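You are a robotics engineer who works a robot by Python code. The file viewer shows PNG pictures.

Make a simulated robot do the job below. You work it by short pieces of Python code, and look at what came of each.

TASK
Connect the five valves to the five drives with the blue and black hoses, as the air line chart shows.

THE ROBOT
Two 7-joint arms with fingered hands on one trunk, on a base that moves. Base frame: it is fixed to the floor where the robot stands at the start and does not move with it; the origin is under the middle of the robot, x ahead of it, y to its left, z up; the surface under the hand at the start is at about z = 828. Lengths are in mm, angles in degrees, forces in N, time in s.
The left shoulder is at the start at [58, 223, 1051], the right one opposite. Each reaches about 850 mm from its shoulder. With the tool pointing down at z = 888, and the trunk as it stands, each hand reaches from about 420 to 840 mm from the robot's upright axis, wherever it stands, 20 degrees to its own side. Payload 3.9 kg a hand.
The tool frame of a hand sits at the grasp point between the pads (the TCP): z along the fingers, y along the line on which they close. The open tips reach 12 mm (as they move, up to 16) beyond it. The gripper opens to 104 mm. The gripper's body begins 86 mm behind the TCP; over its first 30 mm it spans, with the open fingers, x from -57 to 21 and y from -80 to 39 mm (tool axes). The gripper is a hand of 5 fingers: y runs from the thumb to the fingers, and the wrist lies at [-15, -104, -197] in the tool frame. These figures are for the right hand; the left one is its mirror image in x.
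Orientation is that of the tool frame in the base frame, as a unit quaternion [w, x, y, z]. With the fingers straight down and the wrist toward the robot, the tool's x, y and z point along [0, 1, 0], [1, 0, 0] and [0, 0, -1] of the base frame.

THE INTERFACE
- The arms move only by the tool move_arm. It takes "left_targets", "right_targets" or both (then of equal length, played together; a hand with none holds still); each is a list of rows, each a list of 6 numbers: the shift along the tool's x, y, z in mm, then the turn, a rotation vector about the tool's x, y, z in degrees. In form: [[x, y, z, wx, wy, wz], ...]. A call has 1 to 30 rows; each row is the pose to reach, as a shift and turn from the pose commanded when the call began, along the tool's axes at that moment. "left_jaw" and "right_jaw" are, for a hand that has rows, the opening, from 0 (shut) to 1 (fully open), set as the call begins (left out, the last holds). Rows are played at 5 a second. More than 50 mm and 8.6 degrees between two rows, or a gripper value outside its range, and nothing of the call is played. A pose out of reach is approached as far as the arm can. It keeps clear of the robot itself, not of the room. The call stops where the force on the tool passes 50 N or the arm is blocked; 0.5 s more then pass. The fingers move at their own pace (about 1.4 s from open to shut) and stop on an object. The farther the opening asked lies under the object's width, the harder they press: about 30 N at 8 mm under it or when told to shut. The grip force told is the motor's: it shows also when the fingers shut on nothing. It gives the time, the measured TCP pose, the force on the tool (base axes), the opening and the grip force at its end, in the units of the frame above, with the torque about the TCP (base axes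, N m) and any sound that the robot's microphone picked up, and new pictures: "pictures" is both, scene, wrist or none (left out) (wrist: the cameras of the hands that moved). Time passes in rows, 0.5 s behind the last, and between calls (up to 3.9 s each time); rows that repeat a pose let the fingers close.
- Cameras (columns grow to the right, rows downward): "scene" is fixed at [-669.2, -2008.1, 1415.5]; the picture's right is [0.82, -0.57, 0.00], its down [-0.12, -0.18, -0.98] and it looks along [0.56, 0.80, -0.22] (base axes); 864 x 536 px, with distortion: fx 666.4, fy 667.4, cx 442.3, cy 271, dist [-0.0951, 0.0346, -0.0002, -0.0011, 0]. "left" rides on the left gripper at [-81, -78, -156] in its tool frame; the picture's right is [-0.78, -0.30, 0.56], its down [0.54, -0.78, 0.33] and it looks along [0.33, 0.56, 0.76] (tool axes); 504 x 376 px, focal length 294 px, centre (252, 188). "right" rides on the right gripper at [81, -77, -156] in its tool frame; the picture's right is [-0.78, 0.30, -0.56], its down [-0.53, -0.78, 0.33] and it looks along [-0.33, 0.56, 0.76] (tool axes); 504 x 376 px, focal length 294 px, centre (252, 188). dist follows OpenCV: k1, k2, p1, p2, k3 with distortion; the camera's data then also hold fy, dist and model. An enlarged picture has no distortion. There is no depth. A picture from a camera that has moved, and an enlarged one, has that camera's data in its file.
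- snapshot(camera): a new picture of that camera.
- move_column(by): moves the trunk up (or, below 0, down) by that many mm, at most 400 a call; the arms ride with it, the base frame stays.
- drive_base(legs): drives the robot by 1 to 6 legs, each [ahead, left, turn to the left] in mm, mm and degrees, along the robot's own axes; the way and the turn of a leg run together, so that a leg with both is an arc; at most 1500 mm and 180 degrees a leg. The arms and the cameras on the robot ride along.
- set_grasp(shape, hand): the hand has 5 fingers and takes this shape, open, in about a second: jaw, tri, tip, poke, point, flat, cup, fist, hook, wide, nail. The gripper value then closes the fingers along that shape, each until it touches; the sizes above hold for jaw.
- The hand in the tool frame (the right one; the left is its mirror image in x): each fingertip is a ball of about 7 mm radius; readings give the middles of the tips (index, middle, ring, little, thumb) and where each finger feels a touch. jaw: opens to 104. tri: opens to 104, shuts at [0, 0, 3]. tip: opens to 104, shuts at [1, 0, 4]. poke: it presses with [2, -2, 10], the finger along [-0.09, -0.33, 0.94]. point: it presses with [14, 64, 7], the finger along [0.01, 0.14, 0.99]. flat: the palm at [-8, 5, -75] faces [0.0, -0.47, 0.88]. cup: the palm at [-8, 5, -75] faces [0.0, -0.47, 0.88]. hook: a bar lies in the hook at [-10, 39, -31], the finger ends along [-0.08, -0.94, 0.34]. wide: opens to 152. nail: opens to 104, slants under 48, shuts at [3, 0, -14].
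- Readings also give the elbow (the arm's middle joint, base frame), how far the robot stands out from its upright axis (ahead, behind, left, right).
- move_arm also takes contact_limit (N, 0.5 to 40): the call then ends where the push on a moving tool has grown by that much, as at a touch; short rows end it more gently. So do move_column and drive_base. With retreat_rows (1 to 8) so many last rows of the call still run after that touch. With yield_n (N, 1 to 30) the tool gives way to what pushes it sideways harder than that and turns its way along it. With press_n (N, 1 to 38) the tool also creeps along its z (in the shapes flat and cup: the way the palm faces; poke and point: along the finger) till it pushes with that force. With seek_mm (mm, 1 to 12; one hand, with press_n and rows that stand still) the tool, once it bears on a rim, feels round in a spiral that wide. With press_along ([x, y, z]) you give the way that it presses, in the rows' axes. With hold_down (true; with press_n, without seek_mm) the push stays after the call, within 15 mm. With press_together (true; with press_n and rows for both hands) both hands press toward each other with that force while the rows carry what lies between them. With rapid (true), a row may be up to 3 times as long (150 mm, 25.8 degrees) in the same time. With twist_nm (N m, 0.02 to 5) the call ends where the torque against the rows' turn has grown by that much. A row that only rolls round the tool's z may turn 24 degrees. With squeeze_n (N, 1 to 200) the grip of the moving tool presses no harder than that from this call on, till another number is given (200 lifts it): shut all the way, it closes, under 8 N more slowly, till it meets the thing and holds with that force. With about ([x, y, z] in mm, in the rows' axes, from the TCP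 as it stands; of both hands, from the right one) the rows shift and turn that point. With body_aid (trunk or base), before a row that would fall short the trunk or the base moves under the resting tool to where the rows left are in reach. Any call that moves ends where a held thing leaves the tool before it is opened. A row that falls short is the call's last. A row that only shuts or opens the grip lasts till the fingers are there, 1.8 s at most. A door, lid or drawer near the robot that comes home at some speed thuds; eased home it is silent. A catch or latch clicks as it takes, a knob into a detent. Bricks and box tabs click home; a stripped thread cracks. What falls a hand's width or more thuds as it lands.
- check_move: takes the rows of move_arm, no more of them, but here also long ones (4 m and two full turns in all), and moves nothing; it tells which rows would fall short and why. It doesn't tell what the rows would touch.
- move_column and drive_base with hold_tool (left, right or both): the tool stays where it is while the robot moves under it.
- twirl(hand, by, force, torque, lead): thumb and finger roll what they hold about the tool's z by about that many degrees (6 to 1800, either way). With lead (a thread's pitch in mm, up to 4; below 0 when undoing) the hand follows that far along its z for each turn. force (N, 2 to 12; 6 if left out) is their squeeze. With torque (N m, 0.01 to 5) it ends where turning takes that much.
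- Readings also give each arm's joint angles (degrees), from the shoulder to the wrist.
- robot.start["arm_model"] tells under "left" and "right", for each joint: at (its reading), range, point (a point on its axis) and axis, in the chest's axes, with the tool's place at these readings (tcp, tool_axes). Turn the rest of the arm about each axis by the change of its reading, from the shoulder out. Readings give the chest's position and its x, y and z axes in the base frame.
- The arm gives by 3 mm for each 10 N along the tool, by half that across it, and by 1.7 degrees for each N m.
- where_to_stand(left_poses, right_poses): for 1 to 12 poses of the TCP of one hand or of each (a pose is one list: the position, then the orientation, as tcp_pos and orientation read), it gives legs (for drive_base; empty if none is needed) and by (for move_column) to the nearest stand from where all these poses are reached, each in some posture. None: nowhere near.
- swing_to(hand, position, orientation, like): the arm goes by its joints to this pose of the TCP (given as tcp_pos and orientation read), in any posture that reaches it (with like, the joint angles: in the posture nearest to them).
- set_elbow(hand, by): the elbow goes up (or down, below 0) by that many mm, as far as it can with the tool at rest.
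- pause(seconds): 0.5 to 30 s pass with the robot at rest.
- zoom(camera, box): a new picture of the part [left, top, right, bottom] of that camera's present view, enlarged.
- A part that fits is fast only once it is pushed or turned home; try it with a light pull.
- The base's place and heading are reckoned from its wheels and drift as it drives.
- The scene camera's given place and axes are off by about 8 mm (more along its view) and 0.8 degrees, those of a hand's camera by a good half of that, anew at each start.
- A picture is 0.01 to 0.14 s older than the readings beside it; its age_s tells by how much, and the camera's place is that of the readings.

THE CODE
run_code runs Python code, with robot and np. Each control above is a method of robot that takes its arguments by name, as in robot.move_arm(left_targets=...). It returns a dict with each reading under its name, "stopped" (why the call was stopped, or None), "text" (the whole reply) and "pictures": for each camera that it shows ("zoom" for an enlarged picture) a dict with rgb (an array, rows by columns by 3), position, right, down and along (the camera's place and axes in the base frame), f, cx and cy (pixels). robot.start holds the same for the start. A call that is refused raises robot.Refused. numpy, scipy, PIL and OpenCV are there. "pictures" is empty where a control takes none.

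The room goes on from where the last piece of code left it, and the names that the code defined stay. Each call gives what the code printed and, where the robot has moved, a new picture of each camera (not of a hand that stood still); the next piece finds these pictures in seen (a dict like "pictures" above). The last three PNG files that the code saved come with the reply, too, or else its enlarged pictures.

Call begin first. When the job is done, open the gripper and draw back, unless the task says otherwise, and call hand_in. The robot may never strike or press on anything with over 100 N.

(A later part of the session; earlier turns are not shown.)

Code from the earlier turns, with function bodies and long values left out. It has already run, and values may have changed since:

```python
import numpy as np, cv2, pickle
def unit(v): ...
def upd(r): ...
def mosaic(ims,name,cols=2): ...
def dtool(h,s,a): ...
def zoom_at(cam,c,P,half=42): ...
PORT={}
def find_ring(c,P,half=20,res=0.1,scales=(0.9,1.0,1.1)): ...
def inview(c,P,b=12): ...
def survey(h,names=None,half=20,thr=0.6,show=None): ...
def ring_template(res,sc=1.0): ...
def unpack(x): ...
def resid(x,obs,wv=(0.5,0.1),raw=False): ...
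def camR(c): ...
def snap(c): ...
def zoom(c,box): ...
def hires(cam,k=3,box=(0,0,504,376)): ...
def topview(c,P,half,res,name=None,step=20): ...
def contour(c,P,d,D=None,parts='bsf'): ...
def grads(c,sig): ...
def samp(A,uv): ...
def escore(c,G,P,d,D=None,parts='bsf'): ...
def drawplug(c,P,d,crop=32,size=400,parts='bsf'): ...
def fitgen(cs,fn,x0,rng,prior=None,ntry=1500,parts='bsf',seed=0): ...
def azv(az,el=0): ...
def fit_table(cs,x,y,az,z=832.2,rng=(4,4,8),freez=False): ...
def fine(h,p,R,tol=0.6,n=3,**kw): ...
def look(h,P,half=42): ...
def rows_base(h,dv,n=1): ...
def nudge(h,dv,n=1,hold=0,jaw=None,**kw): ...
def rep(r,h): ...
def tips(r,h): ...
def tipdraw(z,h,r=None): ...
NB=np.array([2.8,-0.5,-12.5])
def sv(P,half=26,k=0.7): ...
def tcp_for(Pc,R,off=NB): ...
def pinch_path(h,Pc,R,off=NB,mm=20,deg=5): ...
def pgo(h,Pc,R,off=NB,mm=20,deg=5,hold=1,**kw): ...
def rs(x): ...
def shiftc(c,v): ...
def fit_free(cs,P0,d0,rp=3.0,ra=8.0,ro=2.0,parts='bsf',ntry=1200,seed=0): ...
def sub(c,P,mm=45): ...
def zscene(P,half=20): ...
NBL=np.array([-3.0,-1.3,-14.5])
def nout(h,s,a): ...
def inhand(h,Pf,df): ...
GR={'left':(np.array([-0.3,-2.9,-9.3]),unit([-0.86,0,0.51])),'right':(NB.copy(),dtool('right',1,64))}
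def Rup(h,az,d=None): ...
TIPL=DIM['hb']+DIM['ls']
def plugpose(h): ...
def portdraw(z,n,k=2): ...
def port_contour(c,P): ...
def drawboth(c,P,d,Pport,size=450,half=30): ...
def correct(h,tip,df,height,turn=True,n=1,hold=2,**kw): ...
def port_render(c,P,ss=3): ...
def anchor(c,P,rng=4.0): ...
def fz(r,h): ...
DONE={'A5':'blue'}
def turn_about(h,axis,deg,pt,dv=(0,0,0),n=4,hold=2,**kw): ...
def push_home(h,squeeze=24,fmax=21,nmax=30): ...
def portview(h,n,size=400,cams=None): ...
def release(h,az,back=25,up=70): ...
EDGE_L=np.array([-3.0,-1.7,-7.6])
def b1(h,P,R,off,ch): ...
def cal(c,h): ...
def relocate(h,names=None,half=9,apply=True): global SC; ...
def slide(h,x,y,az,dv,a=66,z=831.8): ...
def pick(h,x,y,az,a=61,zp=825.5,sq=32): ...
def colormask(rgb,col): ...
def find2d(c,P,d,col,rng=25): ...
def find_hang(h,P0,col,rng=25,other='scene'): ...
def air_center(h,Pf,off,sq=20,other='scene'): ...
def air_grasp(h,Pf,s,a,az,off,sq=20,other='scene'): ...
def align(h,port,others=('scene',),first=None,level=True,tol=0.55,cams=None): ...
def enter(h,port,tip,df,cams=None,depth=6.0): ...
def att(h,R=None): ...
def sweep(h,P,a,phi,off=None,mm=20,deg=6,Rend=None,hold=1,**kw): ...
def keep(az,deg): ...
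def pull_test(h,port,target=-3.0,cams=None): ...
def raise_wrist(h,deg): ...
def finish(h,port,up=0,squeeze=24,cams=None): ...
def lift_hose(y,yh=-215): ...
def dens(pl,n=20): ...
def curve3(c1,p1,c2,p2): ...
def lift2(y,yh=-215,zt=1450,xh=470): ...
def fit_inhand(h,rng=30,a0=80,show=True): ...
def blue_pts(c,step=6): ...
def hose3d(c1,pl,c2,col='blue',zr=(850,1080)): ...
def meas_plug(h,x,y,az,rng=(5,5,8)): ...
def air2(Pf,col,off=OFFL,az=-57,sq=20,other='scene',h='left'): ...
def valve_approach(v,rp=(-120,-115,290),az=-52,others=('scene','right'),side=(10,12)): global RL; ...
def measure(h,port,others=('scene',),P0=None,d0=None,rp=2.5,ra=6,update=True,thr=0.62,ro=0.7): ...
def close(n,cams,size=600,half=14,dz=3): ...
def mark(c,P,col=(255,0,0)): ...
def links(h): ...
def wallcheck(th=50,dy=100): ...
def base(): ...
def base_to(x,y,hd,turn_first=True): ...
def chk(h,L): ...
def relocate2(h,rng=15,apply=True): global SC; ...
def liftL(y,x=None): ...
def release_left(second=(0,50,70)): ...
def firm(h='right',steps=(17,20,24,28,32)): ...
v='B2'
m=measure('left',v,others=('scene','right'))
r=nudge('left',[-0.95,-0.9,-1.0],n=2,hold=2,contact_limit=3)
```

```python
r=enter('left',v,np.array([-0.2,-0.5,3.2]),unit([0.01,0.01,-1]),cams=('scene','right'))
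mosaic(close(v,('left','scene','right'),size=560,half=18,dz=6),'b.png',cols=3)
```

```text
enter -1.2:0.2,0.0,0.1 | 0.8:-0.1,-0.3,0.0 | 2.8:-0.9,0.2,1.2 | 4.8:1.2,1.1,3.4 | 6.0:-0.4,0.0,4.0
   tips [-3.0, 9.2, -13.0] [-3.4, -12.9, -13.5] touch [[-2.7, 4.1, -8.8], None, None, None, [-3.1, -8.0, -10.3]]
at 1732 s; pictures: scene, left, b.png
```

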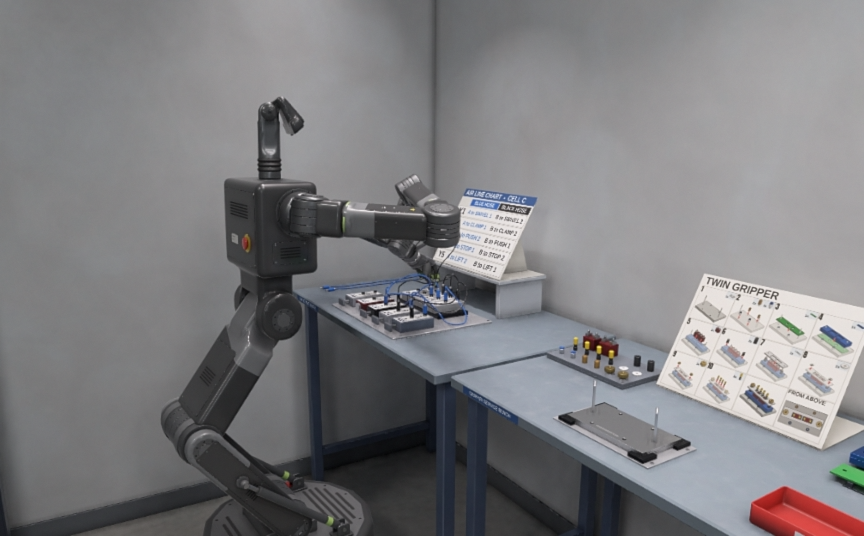

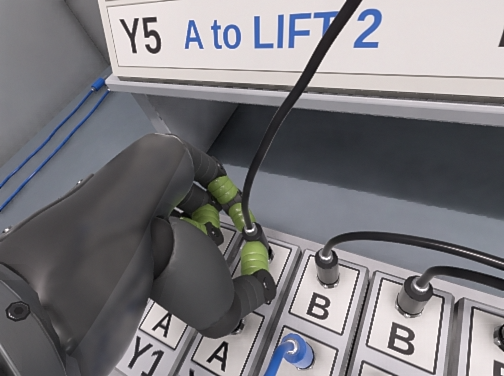

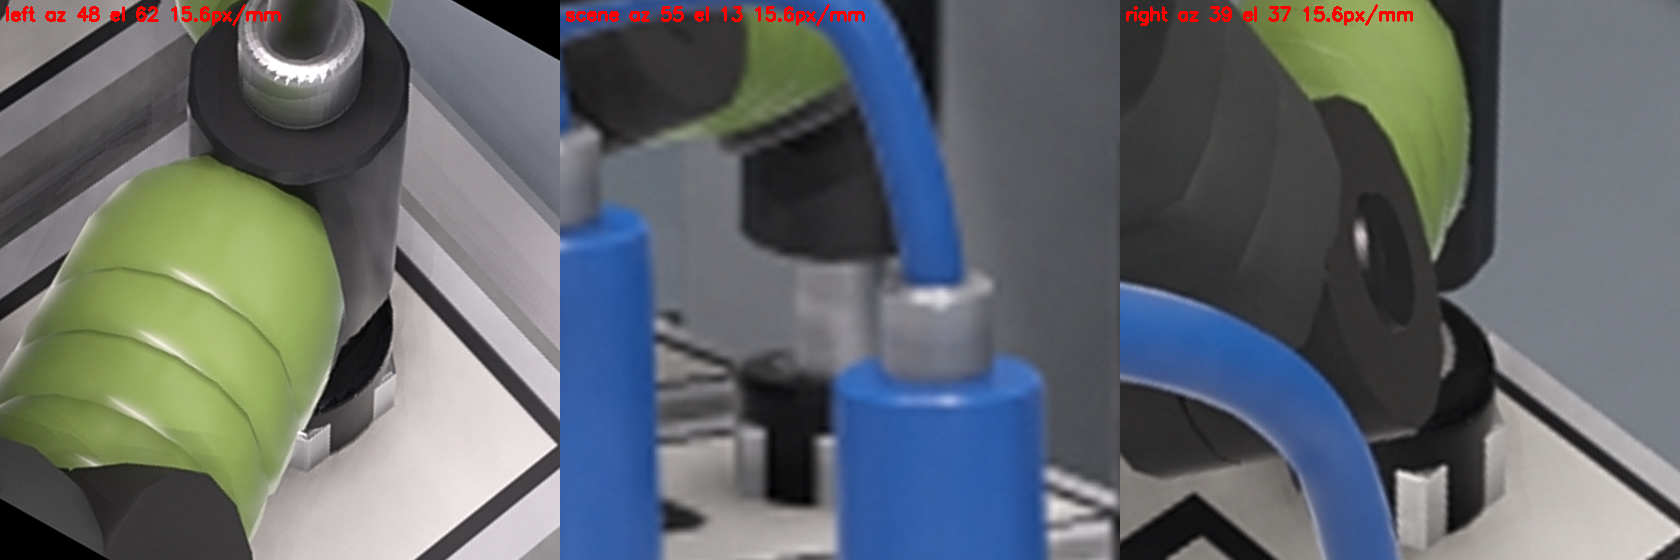

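```python
s=push_home('left',22); print(s)
mosaic(close(v,('left','scene','right'),size=560,half=18,dz=6),'b.png',cols=3)
```

```text
push 889.3/0.3,0.0,3.5/5.0 | 887.3/-0.1,-0.1,5.4/5.1 | 887.2/-0.6,-0.2,8.1/5.6 | 886.3/-0.3,0.8,9.2/5.9 | 885.4/-1.0,0.3,10.5/5.9 | 884.7/-1.2,0.8,11.3/5.9 | 884.3/0.4,0.8,12.8/6.3 | 882.1/-0.3,-0.1,11.2/6.3 | heard: snap | 881.5/-0.8,-0.0,12.1/6.3 | 881.3/1.5,-0.3,13.7/6.4
   tips [-3.8, 9.7, -14.0] [-3.2, -13.2, -15.2] touch [[-4.0, 4.3, -8.9], None, None, None, [-2.8, -8.2, -9.3]]
True
at 1740 s; pictures: scene, left, b.png
```

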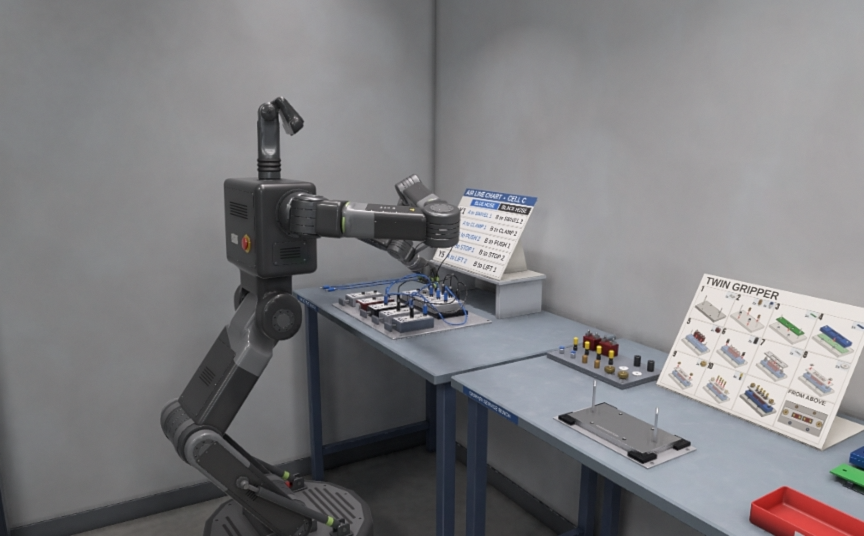

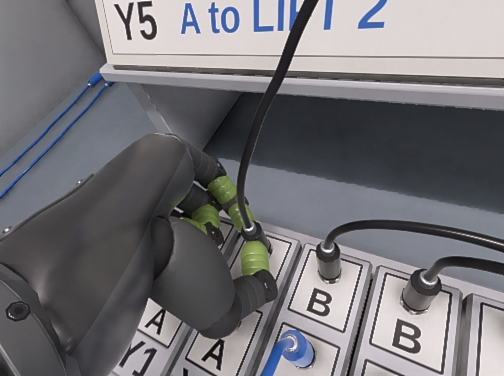

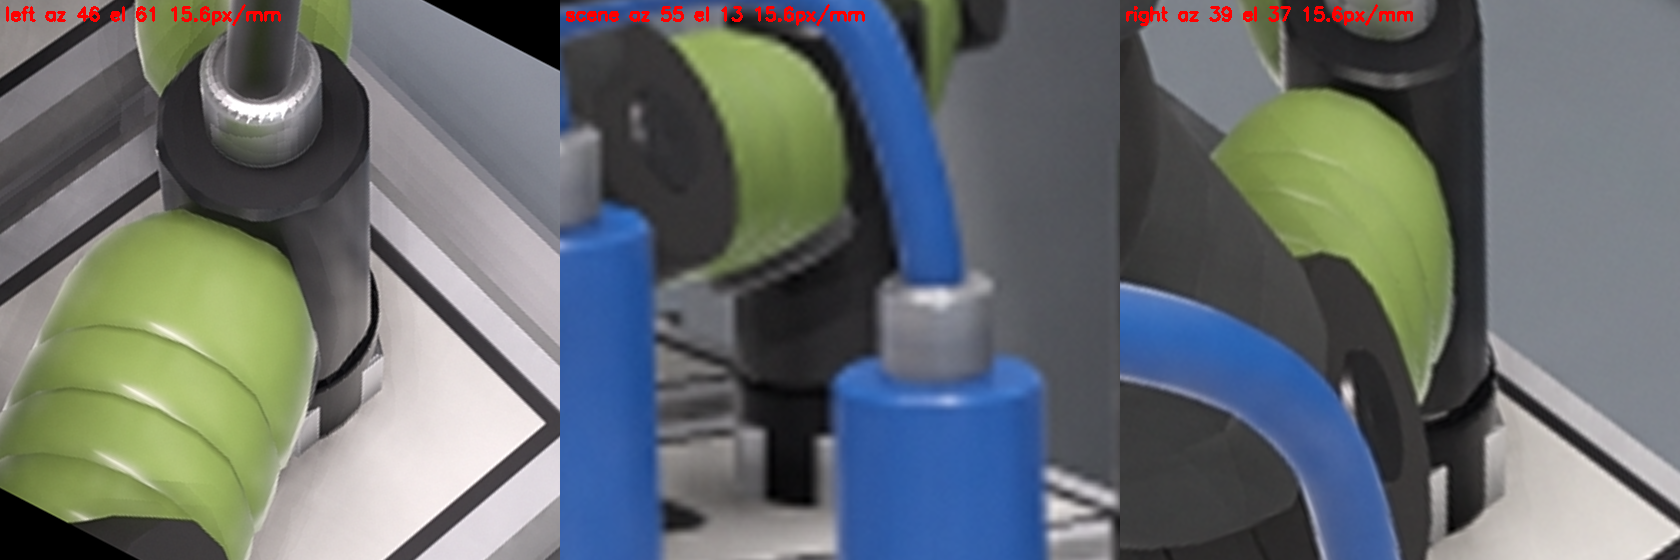

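```python
DONE[v]='black'
release_left()
sweep('left',[560,30,1050],0,40,off=NBL)
sweep('left',[480,120,1000],57,-60,off=NBL,jaw=0.3)
print(np.round(links('left')))
t,im=fit_inhand('right',a0=80)
mosaic([im,snap('left')['rgb']],'a.png',cols=2)
```

```text
t 1741.0 pos [630.1, -128.9, 881.8] F [3.3, -0.2, 4.26] T [-0.03, 0.08, 0.0] open 5.4 grip 21.8 
t 1743.9 pos [627.7, -125.2, 886.6] F [-0.4, -0.8, 1.0] T [-0.03, 0.01, 0.02] open 17.3 grip 0.1 
t 1745.3 pos [627.7, -104.7, 896.1] F [-1.0, 0.0, -0.3] T [-0.01, 0.01, 0.02] open 17.3 grip 0.1 
t 1749.3 pos [627.3, -55.7, 967.4] F [0.5, -0.2, 0.0] T [0.0, 0.03, 0.0] open 17.3 grip 0.1 
t 1754.0 pos [564.3, 30.4, 1034.7] F [1.0, 0.2, -0.8] T [0.03, 0.01, 0.0] open 17.3 grip 0.0 
   J [93.4, 52.3, -90.4, 78.8, 107.7, -58.3, -28.9] elbow [227.7, 234.2, 1226.7]
t 1758.9 pos [484.1, 108.3, 994.8] F [-0.3, 0.0, 0.1] T [-0.03, 0.01, -0.04] open 30.4 grip 0.0 
   J [69.4, 56.1, -70.1, 52.7, 141.6, -103.0, -171.5] elbow [197.0, 249.3, 1151.9]
[[  11.  -10. 1215.]
 [ 197.  253. 1148.]
 [ 494.  300. 1115.]
 [ 484.  108.  995.]
 [ 464.  299. 1011.]]
  inhand [ 3.31 -3.1  -9.82 69.3   2.2 ] 0.37
at 1759 s; pictures: scene, left, a.png
```

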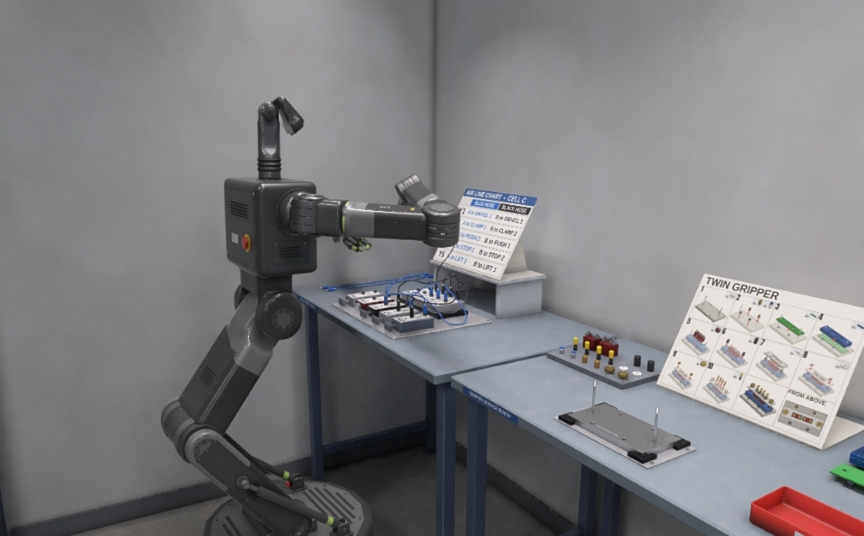

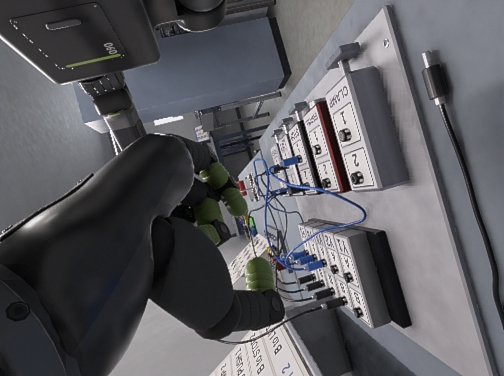

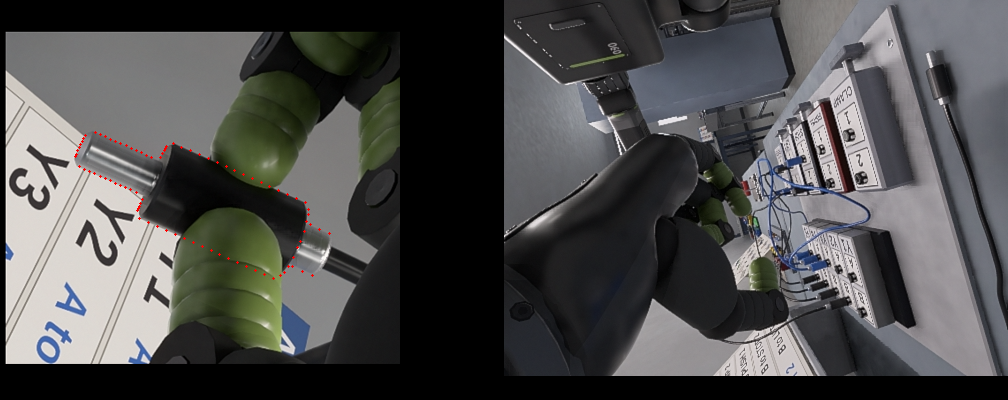

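```python
p='CLAMP2'
GR['right']=(np.array(t[:3]),unit(dtool('right',1,t[3])))
o=GR['right'][0]
sweep('right',[455,-110,1070],64,5,off=o)
sweep('right',PORT[p]+[0,-25,TIPL+80],67,-6,off=o,contact_limit=4)
r=sweep('right',PORT[p]+[0,0,TIPL+14],67,-6,off=o,contact_limit=4)
m=measure('right',p,others=('left',))
mosaic(list(m[2])+[zscene(PORT[p]+[50,-50,60],60)['rgb']],'a.png',cols=2)
```

```text
t 1762.0 pos [468.1, -107.9, 1069.3] F [-0.2, 0.0, 0.3] T [-0.01, 0.0, -0.03] open 4.7 grip 13.5 
   J [69.2, 15.0, -77.9, 114.8, 16.3, -60.5, -13.6] elbow [313.3, -525.2, 1101.0]
t 1768.2 pos [469.6, -15.2, 975.1] F [-0.1, 0.4, 0.3] T [0.03, -0.03, 0.03] open 5.0 grip 13.2 
   J [58.0, -5.7, -86.1, 91.4, -9.1, -65.1, -2.9] elbow [286.5, -406.9, 1039.6]
t 1771.6 pos [469.3, 9.3, 908.6] F [-0.5, 0.3, -0.2] T [-0.01, 0.01, 0.0] open 5.0 grip 13.1 
   J [52.7, -10.2, -90.2, 78.7, -17.2, -58.0, 3.5] elbow [266.2, -379.0, 1014.7]
  meas tip [-5.25  0.52 14.3 ] dir [-0.12  0.05 -0.99] off -0.52 [0.29, 0.44] anch [(0.81, array([ 0.2, -0.1,  1.2])), (0.72, array([ 1.5,  0.4, -0.8]))] | tool [  2.3   -3.26 -11.13] a=74.2
at 1772 s; pictures: scene, right, a.png
```

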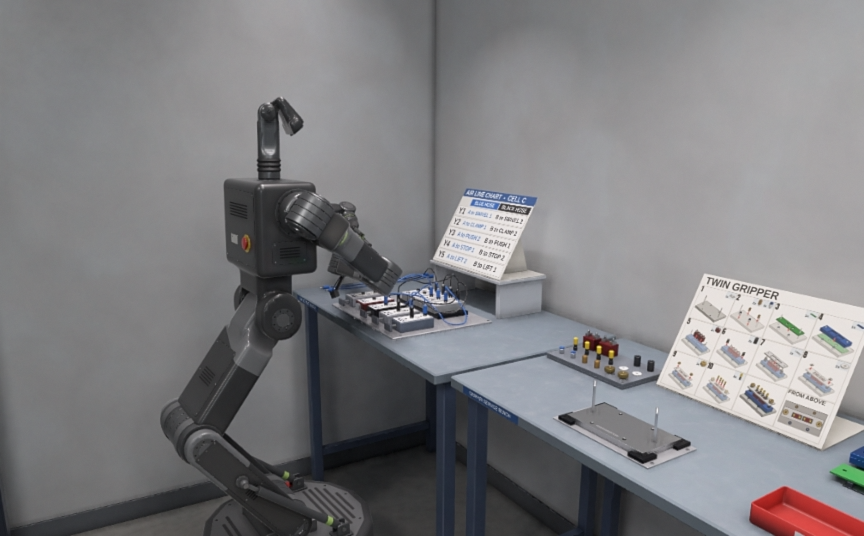

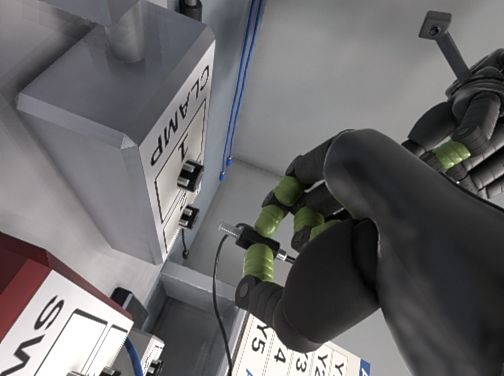

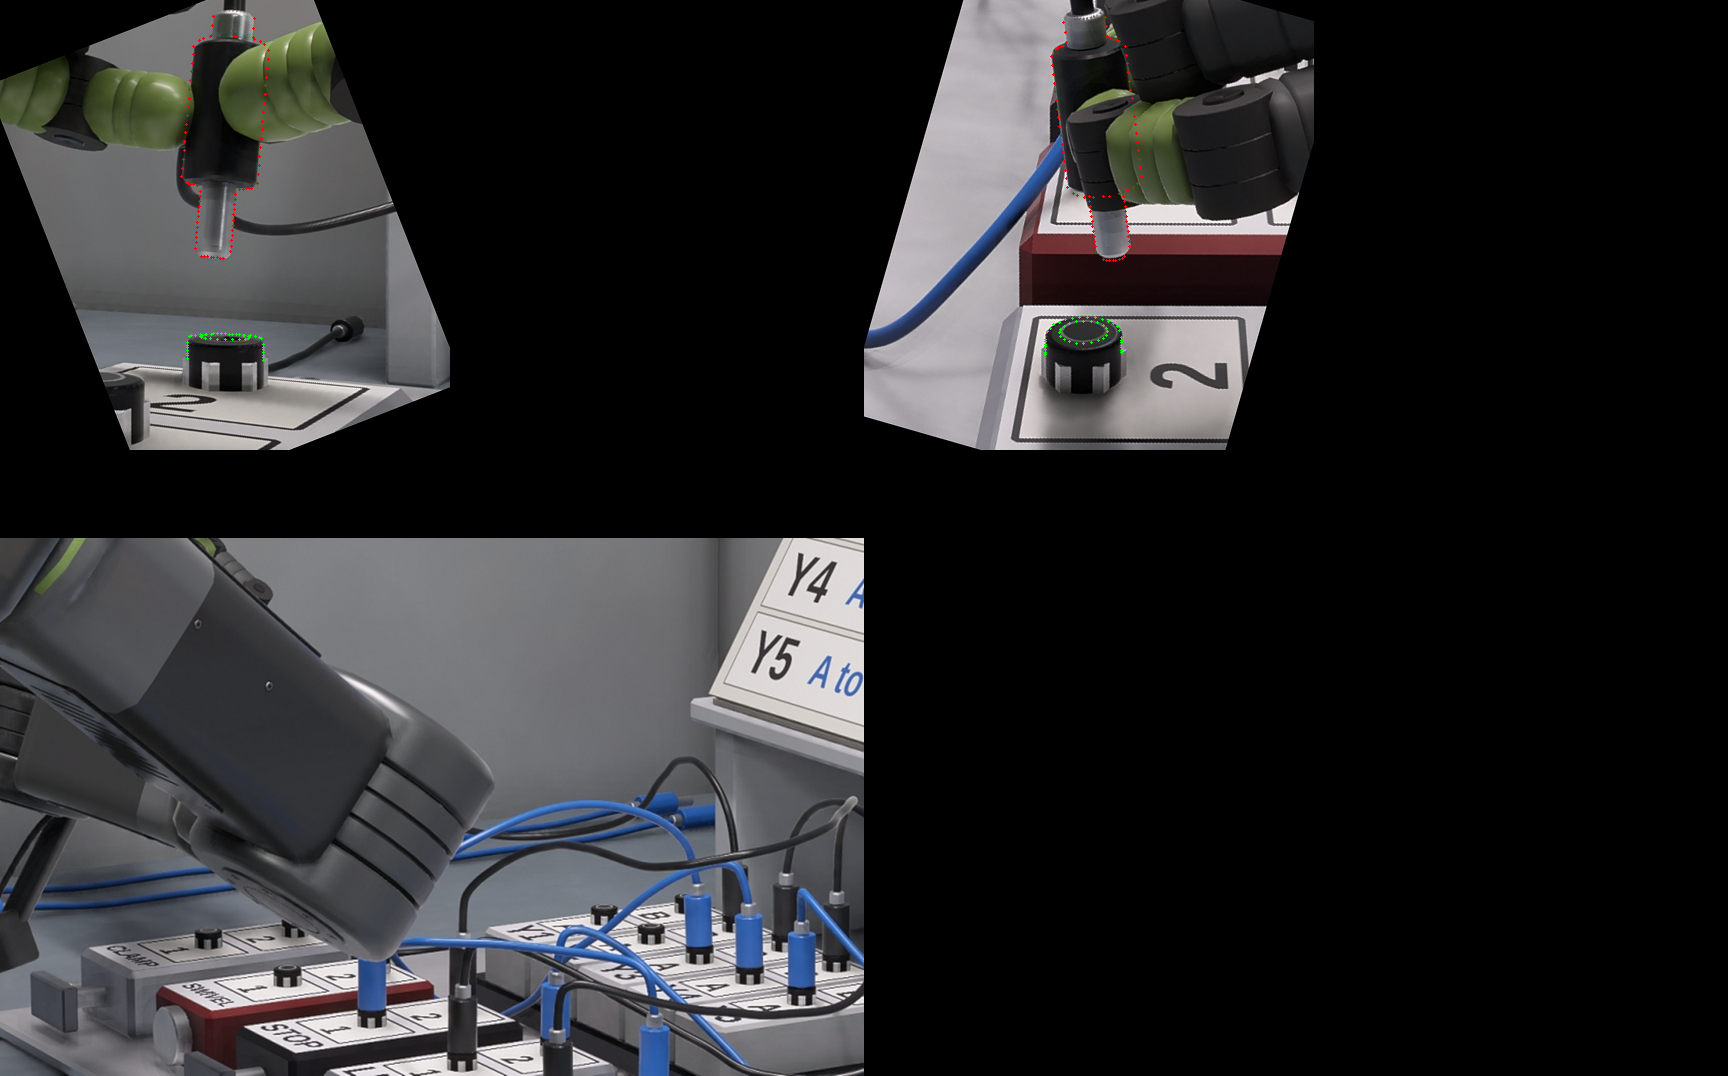

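```python
r=upd(robot.set_elbow(hand='right',by=70)); print(r['right_elbow'])
m=measure('right',p,others=('left',))
r=correct('right',m[0],unit(keep(-6,1.5)(m[1])),3.5,turn=True,n=2,contact_limit=4); rep(r,'right'); print(att('right'))
m=measure('right',p,others=('left',))
mosaic(list(m[2])+close(p,('right','left'),size=560),'a.png',cols=2)
```

```text
[301.1, -369.7, 1088.5]
  meas tip [-5.07  0.71 14.15] dir [-0.11  0.08 -0.99] off -0.29 [0.3, 0.43] anch [(0.8, array([ 0.2, -0.1,  1.2])), (0.73, array([ 1.5,  0.4, -0.8]))] | tool [  2.22  -3.48 -11.14] a=73.9
t 1773.9 pos [474.0, 10.7, 900.2] F [-0.17, -0.45, -0.23] T [0.01, 0.02, -0.02] open 5.0 grip 13.7 
(np.float64(72.54831721011494), np.float64(-6.337701696398682))
  meas tip [1.48 0.32 3.58] dir [-0.01  0.01 -1.  ] off -0.77 [0.31, 0.36] anch [(0.8, array([-0.1,  0.2,  0.3])), (0.77, array([ 1.5,  0.3, -0.6]))] | tool [  4.63  -3.67 -11.14] a=73.3
at 1774 s; pictures: scene, right, a.png
```

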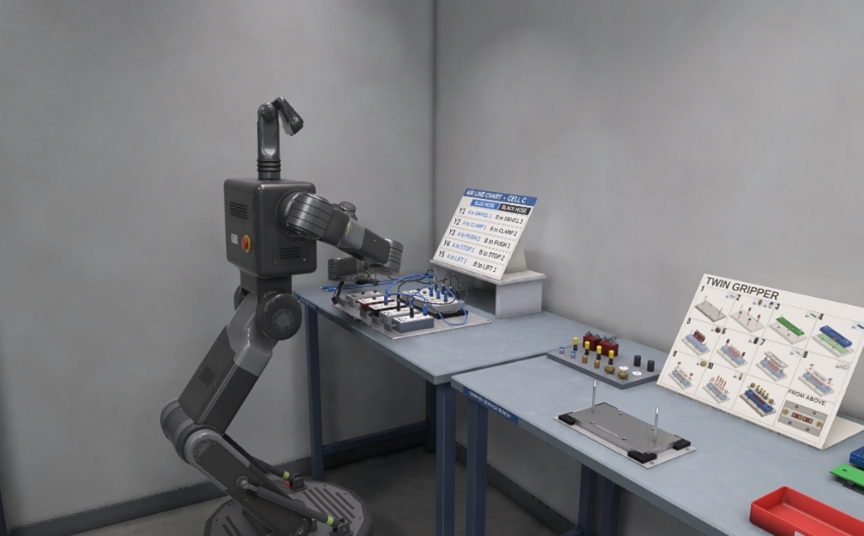

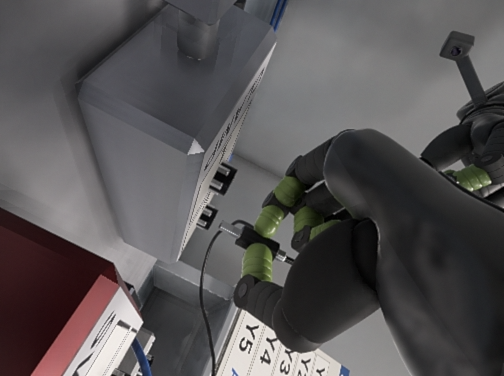

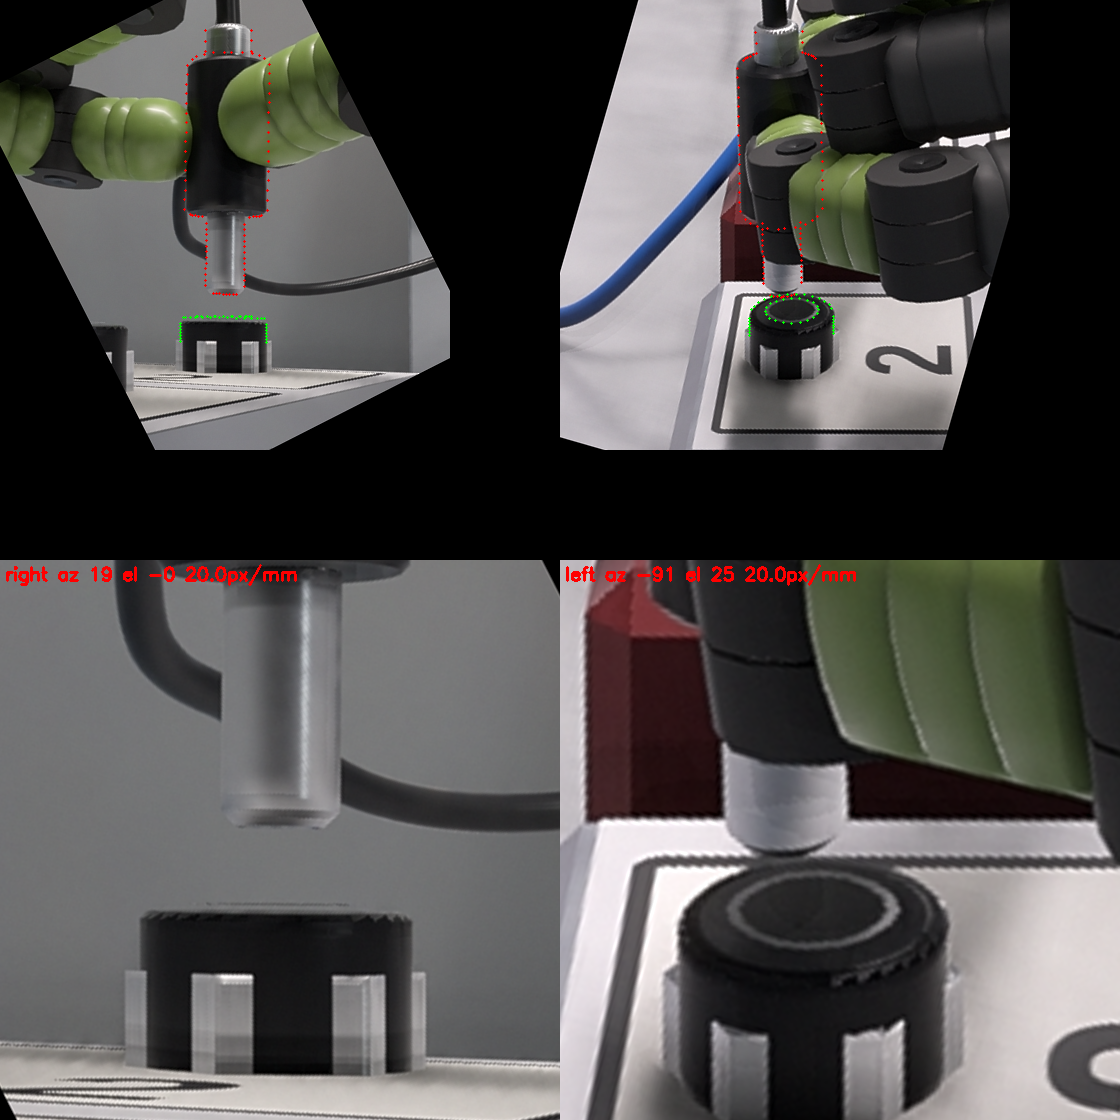

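```python
r=nudge('right',[-1.4,-0.25,-1.5],n=2,hold=2,contact_limit=3); rep(r,'right')
m=measure('right',p,others=('left',))
mosaic(close(p,('right','left'),size=560),'a.png',cols=2)
```

```text
t 1775.1 pos [472.0, 11.9, 896.6] F [0.59, 0.4, 0.39] T [-0.03, 0.0, 0.0] open 5.0 grip 13.8 
  meas tip [-0.41  0.12  1.85] dir [-0.03  0.   -1.  ] off -0.41 [0.32, 0.35] anch [(0.8, array([-0.2,  0.7,  0.2])), (0.74, array([ 1.6,  0.4, -0.8]))] | tool [  2.88  -4.36 -11.17] a=74.1
at 1775 s; pictures: scene, a.png
```

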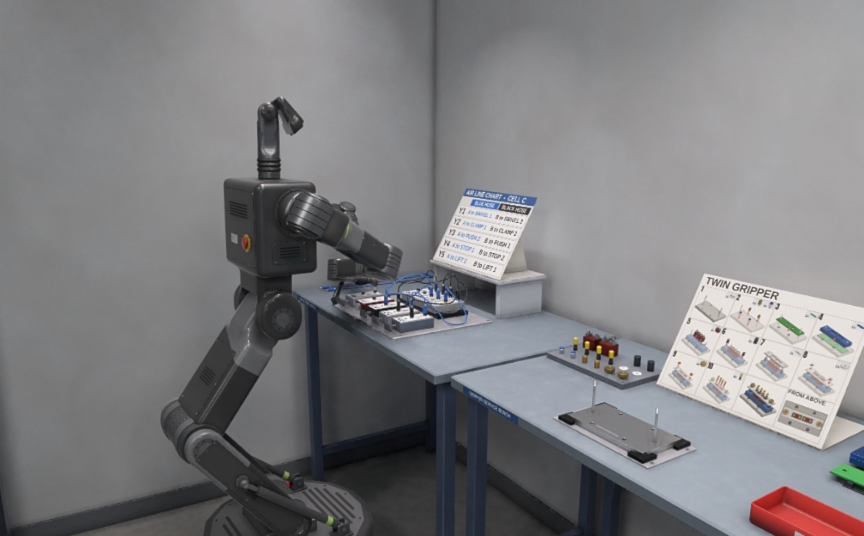

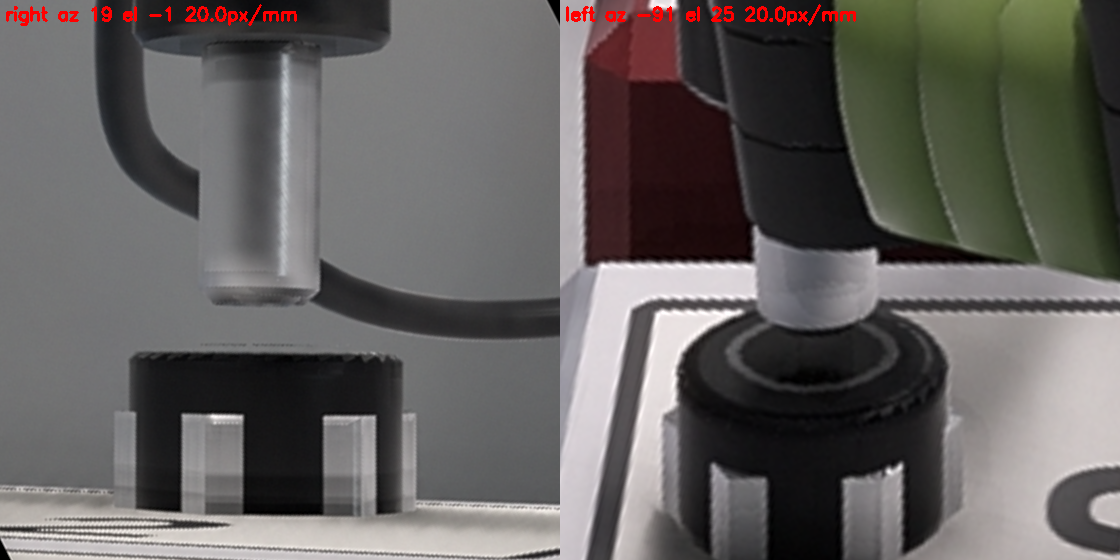

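```python
r=enter('right',p,np.array([-0.3,0.15,2.0]),unit([-0.015,0,-1]),cams=('right','left'))
print(snap('right')['position'])
mosaic(close(p,('right','left'),size=560,half=20,dz=8),'b.png',cols=2)
```

```text
enter 0.0:0.2,-0.2,0.1 | 2.0:0.0,-0.2,0.0 | 4.0:1.2,1.8,2.6 | 6.0:0.4,0.0,4.4
   tips [4.0, 7.9, -12.7] [2.1, -12.0, -15.0] touch [[1.8, 3.1, -9.1], None, None, None, [3.2, -7.7, -10.0]]
[296.74 -48.17 864.28]
at 1778 s; pictures: scene, right, b.png
```

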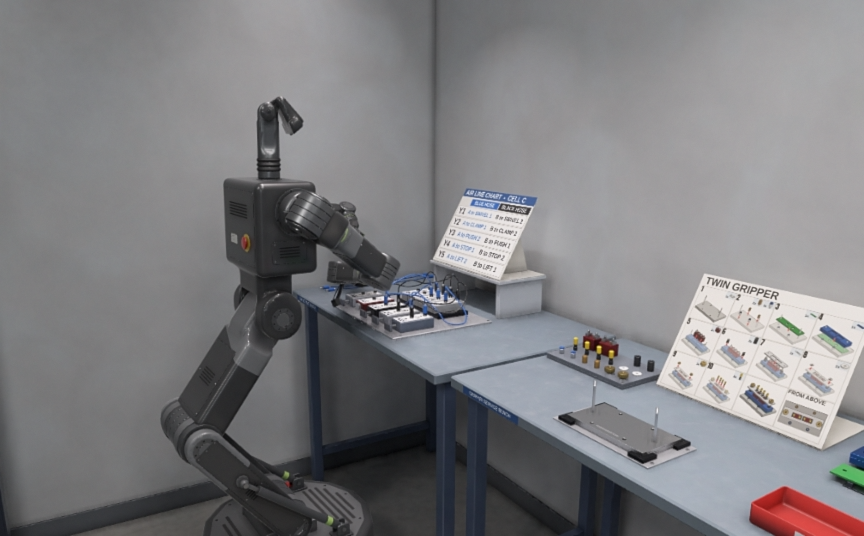

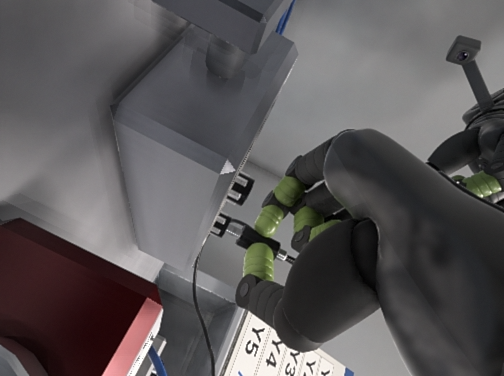

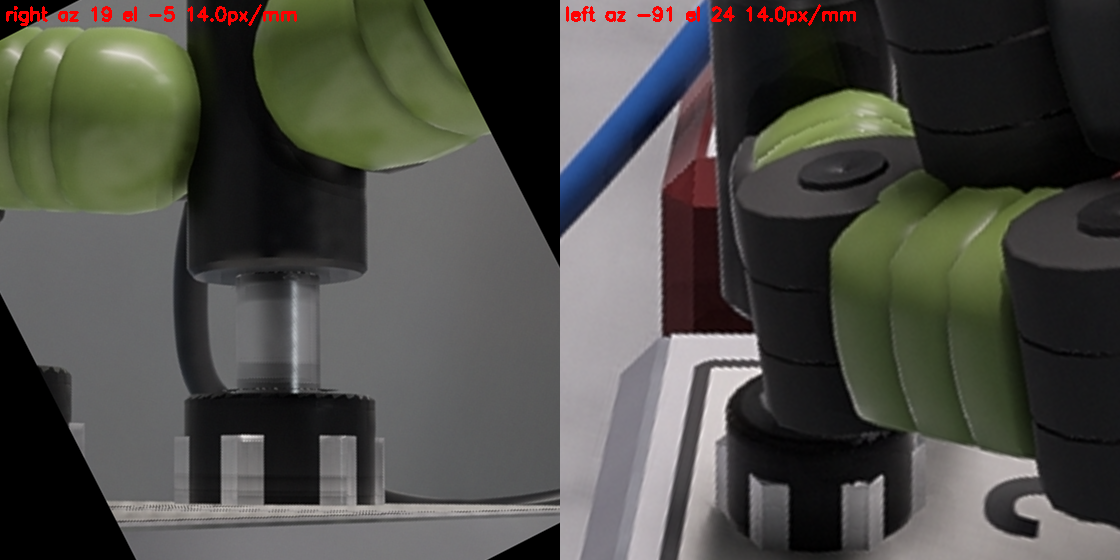

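```python
r=nudge('right',[0,0,-1.5],n=2,hold=1); rep(r,'right')
r=finish('right',p,up=6,cams=('right','left'))
```

```text
t 1779.1 pos [472.1, 11.6, 889.1] F [-0.7, -1.3, 3.3] T [-0.04, 0.0, 0.01] open 4.3 grip 30.1 
t 1780.0 pos [472.2, 12.0, 887.0] F [-0.17, -0.71, 4.73] T [-0.01, 0.04, -0.04] open 4.9 grip 8.9 
t 1781.1 pos [471.5, 12.1, 886.8] F [-0.46, -0.4, 3.39] T [0.04, -0.01, -0.01] open 5.4 grip 7.9 
t 1782.2 pos [472.0, 11.1, 884.6] F [0.39, 1.03, 4.26] T [0.02, 0.02, -0.02] open 5.5 grip 8.1 
   tips [4.2, 8.3, -14.0] [1.1, -13.3, -14.0] touch [[2.3, 3.3, -9.3], None, None, None, [2.0, -7.8, -12.0]]
  push 884.6/0.2,-0.5,7.4/4.8 | 883.1/1.4,-0.5,9.2/4.4 | 882.9/-0.2,-2.0,12.8/4.3 | 882.6/0.5,-1.7,13.3/4.2 | 882.4/0.2,-1.2,14.8/4.2 | 881.8/0.8,0.1,14.5/4.3 | 881.5/-0.6,0.1,16.1/4.8 | 878.4/-0.7,0.2,13.0/4.8 | heard: snap | 878.3/0.1,1.2,15.6/4.8
   tips [3.7, 7.5, -12.8] [0.9, -13.2, -15.1] touch [[3.0, 3.1, -8.6], None, None, None, [-0.5, -8.1, -9.9]]
snap True
  pull ['8.6@0.1', '0.7@1.0', '-1.8@1.5', '-2.7@1.8', '-4.0@2.2']
pull held True
at 1794 s; pictures: scene, right, a.png
```

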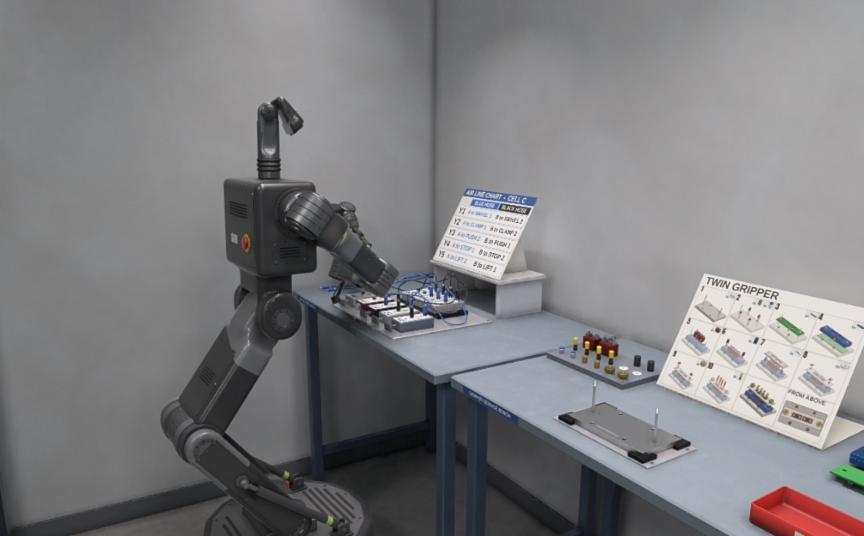

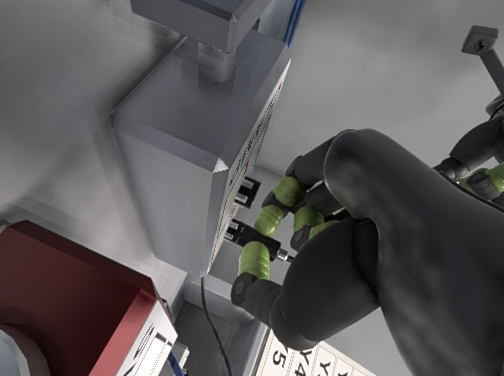

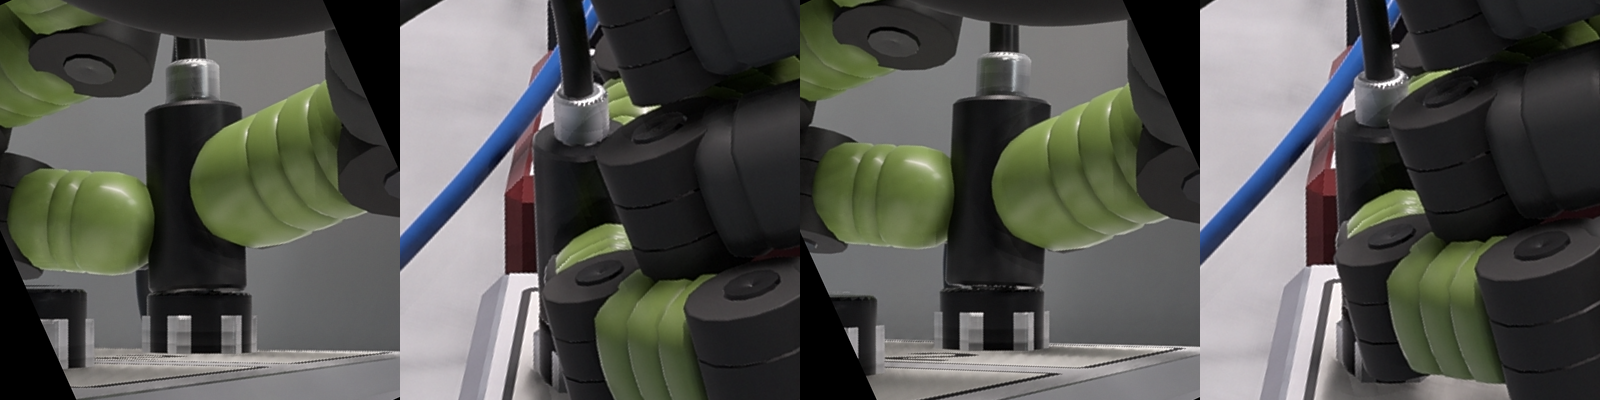

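```python
DONE[p]='black'
release('right',-6)
sweep('right',[410,-80,1040],55,10,off=NB,contact_limit=6)
sweep('right',[440,-200,1100],30,10,off=NB)
mosaic([zscene([520,-80,900],60)['rgb'], snap('left')['rgb'], snap('right')['rgb']],'a.png',cols=2)
```

```text
t 1798.0 pos [447.1, 12.3, 891.1] F [0.1, -0.2, -0.4] T [-0.01, 0.01, 0.01] open 22.5 grip 0.0 
None
t 1799.3 pos [429.0, 13.2, 960.7] F [-0.5, -0.3, 0.7] T [0.02, -0.01, 0.01] open 22.5 grip 0.0 
None
t 1804.5 pos [421.3, -76.6, 1037.0] F [0.9, 0.1, 0.1] T [-0.01, 0.01, -0.01] open 22.5 grip 0.1 
   J [70.6, 11.8, -81.7, 114.9, 23.8, -60.2, -10.6] elbow [320.8, -504.2, 1106.1]
t 1806.6 pos [447.4, -197.1, 1090.0] F [0.1, -0.4, 0.0] T [0.01, 0.02, -0.03] open 22.5 grip 0.0 
   J [82.3, 28.6, -69.8, 109.7, 77.4, -62.5, -29.3] elbow [310.4, -598.2, 1178.3]
at 1807 s; pictures: scene, right, a.png
```

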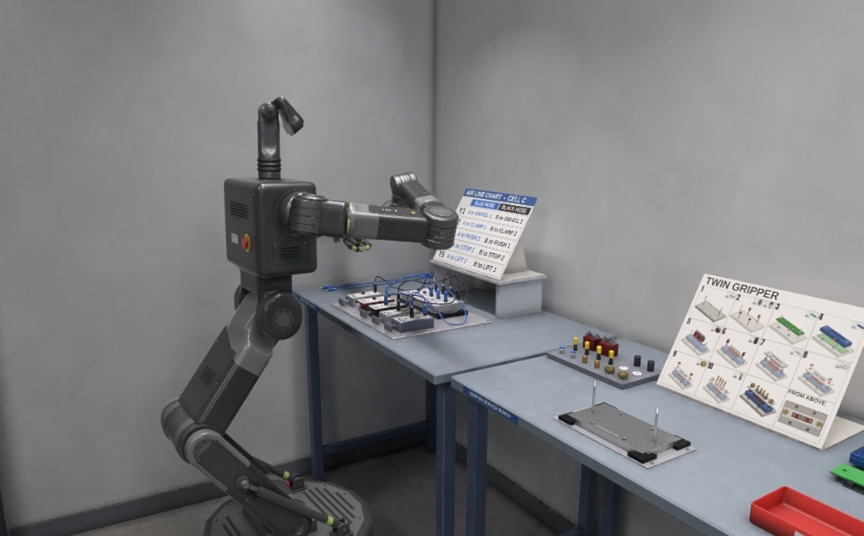

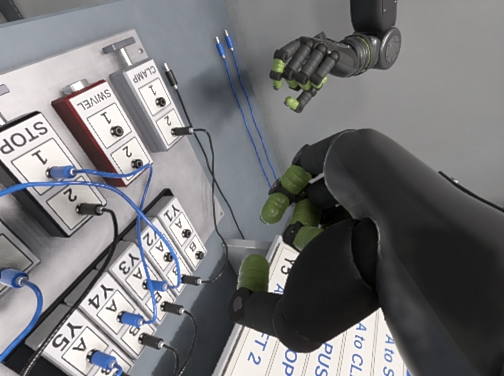

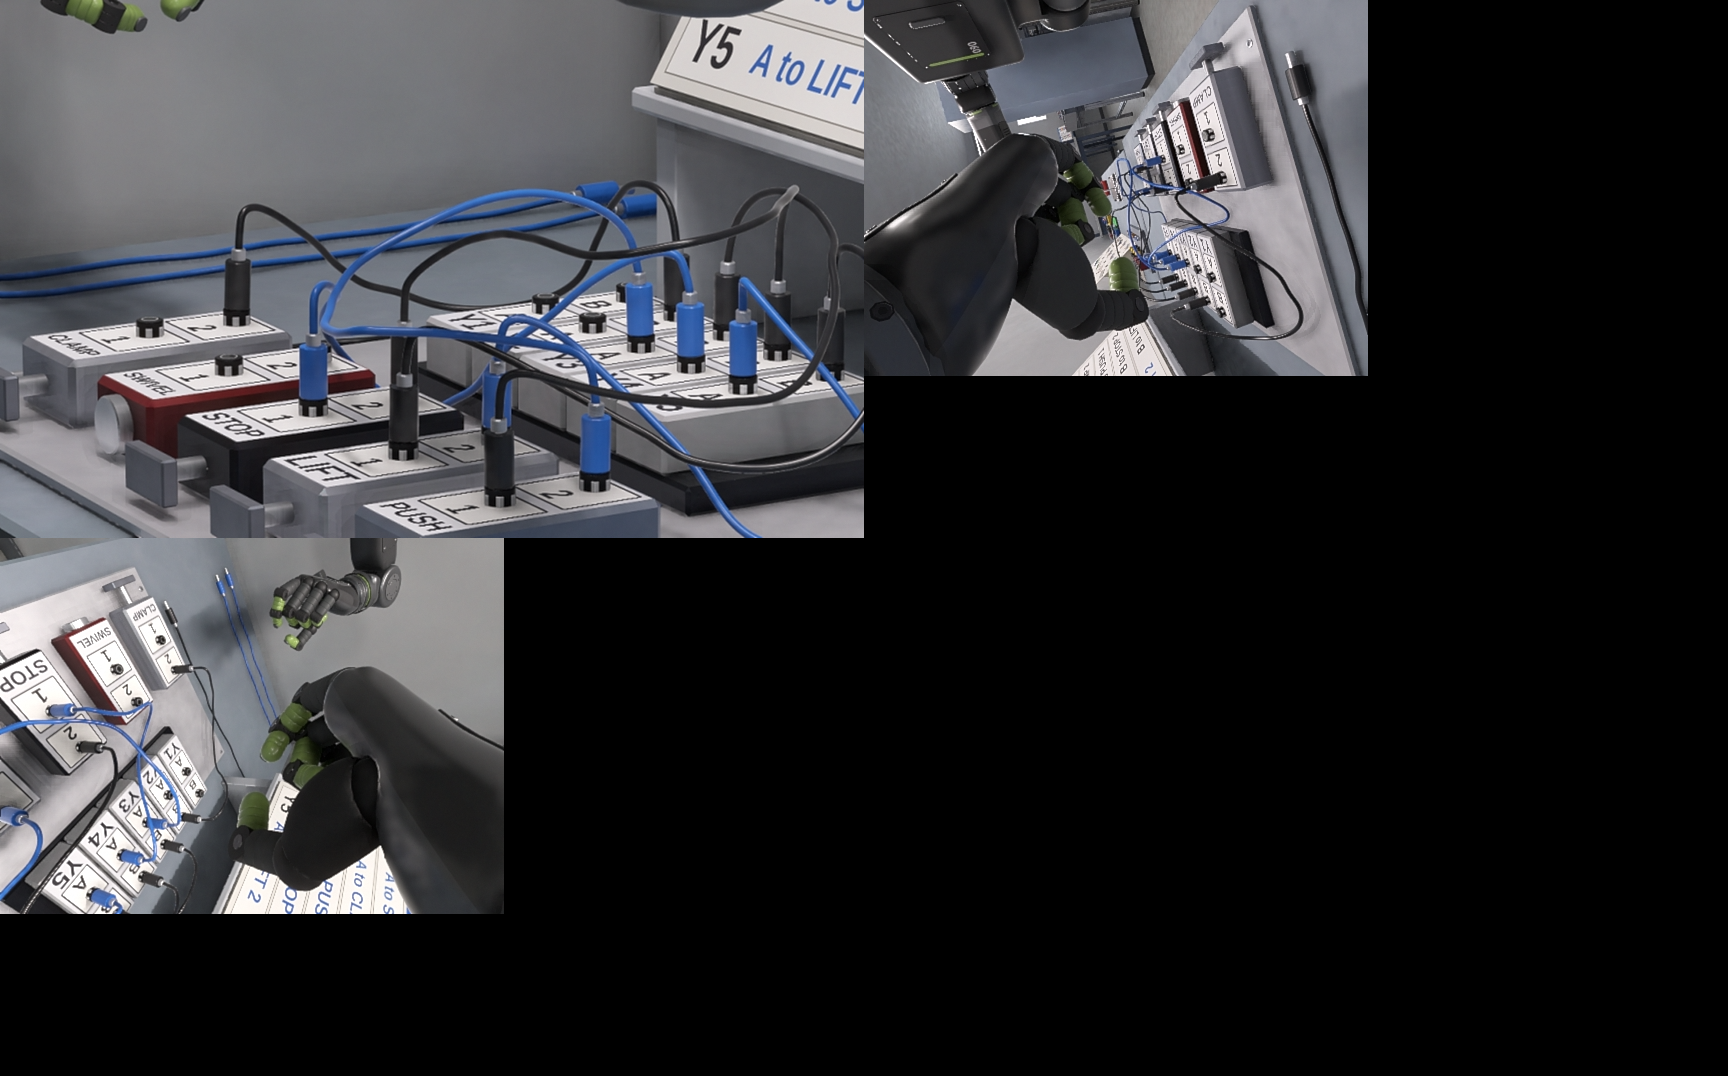

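```python
sweep('right',[450,-420,1120],10,0,off=NB)
sweep('left',[540,30,1070],5,35,off=NBL)
sweep('left',[410,-90,1130],-20,118,off=EDGE_L,jaw=0.3)
wallcheck(70,77)
```

```text
t 1810.1 pos [455.8, -422.2, 1106.8] F [0.3, 0.0, 0.4] T [-0.03, 0.01, -0.06] open 22.5 grip 0.0 
   J [80.9, 53.7, -60.7, 100.5, 107.3, -78.9, -46.0] elbow [220.6, -710.1, 1192.3]
t 1815.0 pos [545.4, 33.8, 1055.4] F [0.7, 0.7, -0.3] T [-0.01, -0.01, -0.02] open 30.4 grip 0.0 
   J [90.9, 55.9, -82.1, 86.0, 101.9, -62.3, -28.9] elbow [207.0, 249.0, 1212.3]
t 1818.6 pos [411.5, -90.2, 1121.2] F [0.4, -0.4, 0.2] T [0.01, 0.01, 0.03] open 30.4 grip 0.1 
   J [104.9, 50.8, -84.3, 133.5, 66.5, -92.5, 114.9] elbow [225.7, 227.0, 1266.6]
left rel [[14.0, 225.0, 1212.0], [227.0, 468.0, 1267.0], [279.0, 172.0, 1304.0], [414.0, 146.0, 1121.0], [356.0, 88.0, 1295.0]]
   max y turning [-11. 284.  92. 202. 128.] end [[-209.0, -69.0, 1212.0], [-364.0, 215.0, 1267.0], [-68.0, 162.0, 1304.0], [2.0, 279.0, 1121.0], [36.0, 205.0, 1295.0]]
right rel [[16.0, -221.0, 1212.0], [225.0, -473.0, 1192.0], [436.0, -288.0, 1306.0], [458.0, -186.0, 1107.0], [351.0, -264.0, 1246.0]]
   max y turning [-296. -187.   75.  130.    3.] end [[211.0, -219.0, 1212.0], [520.0, -110.0, 1192.0], [417.0, 152.0, 1306.0], [329.0, 207.0, 1107.0], [366.0, 80.0, 1246.0]]
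at 1819 s; pictures: scene, right, left
```

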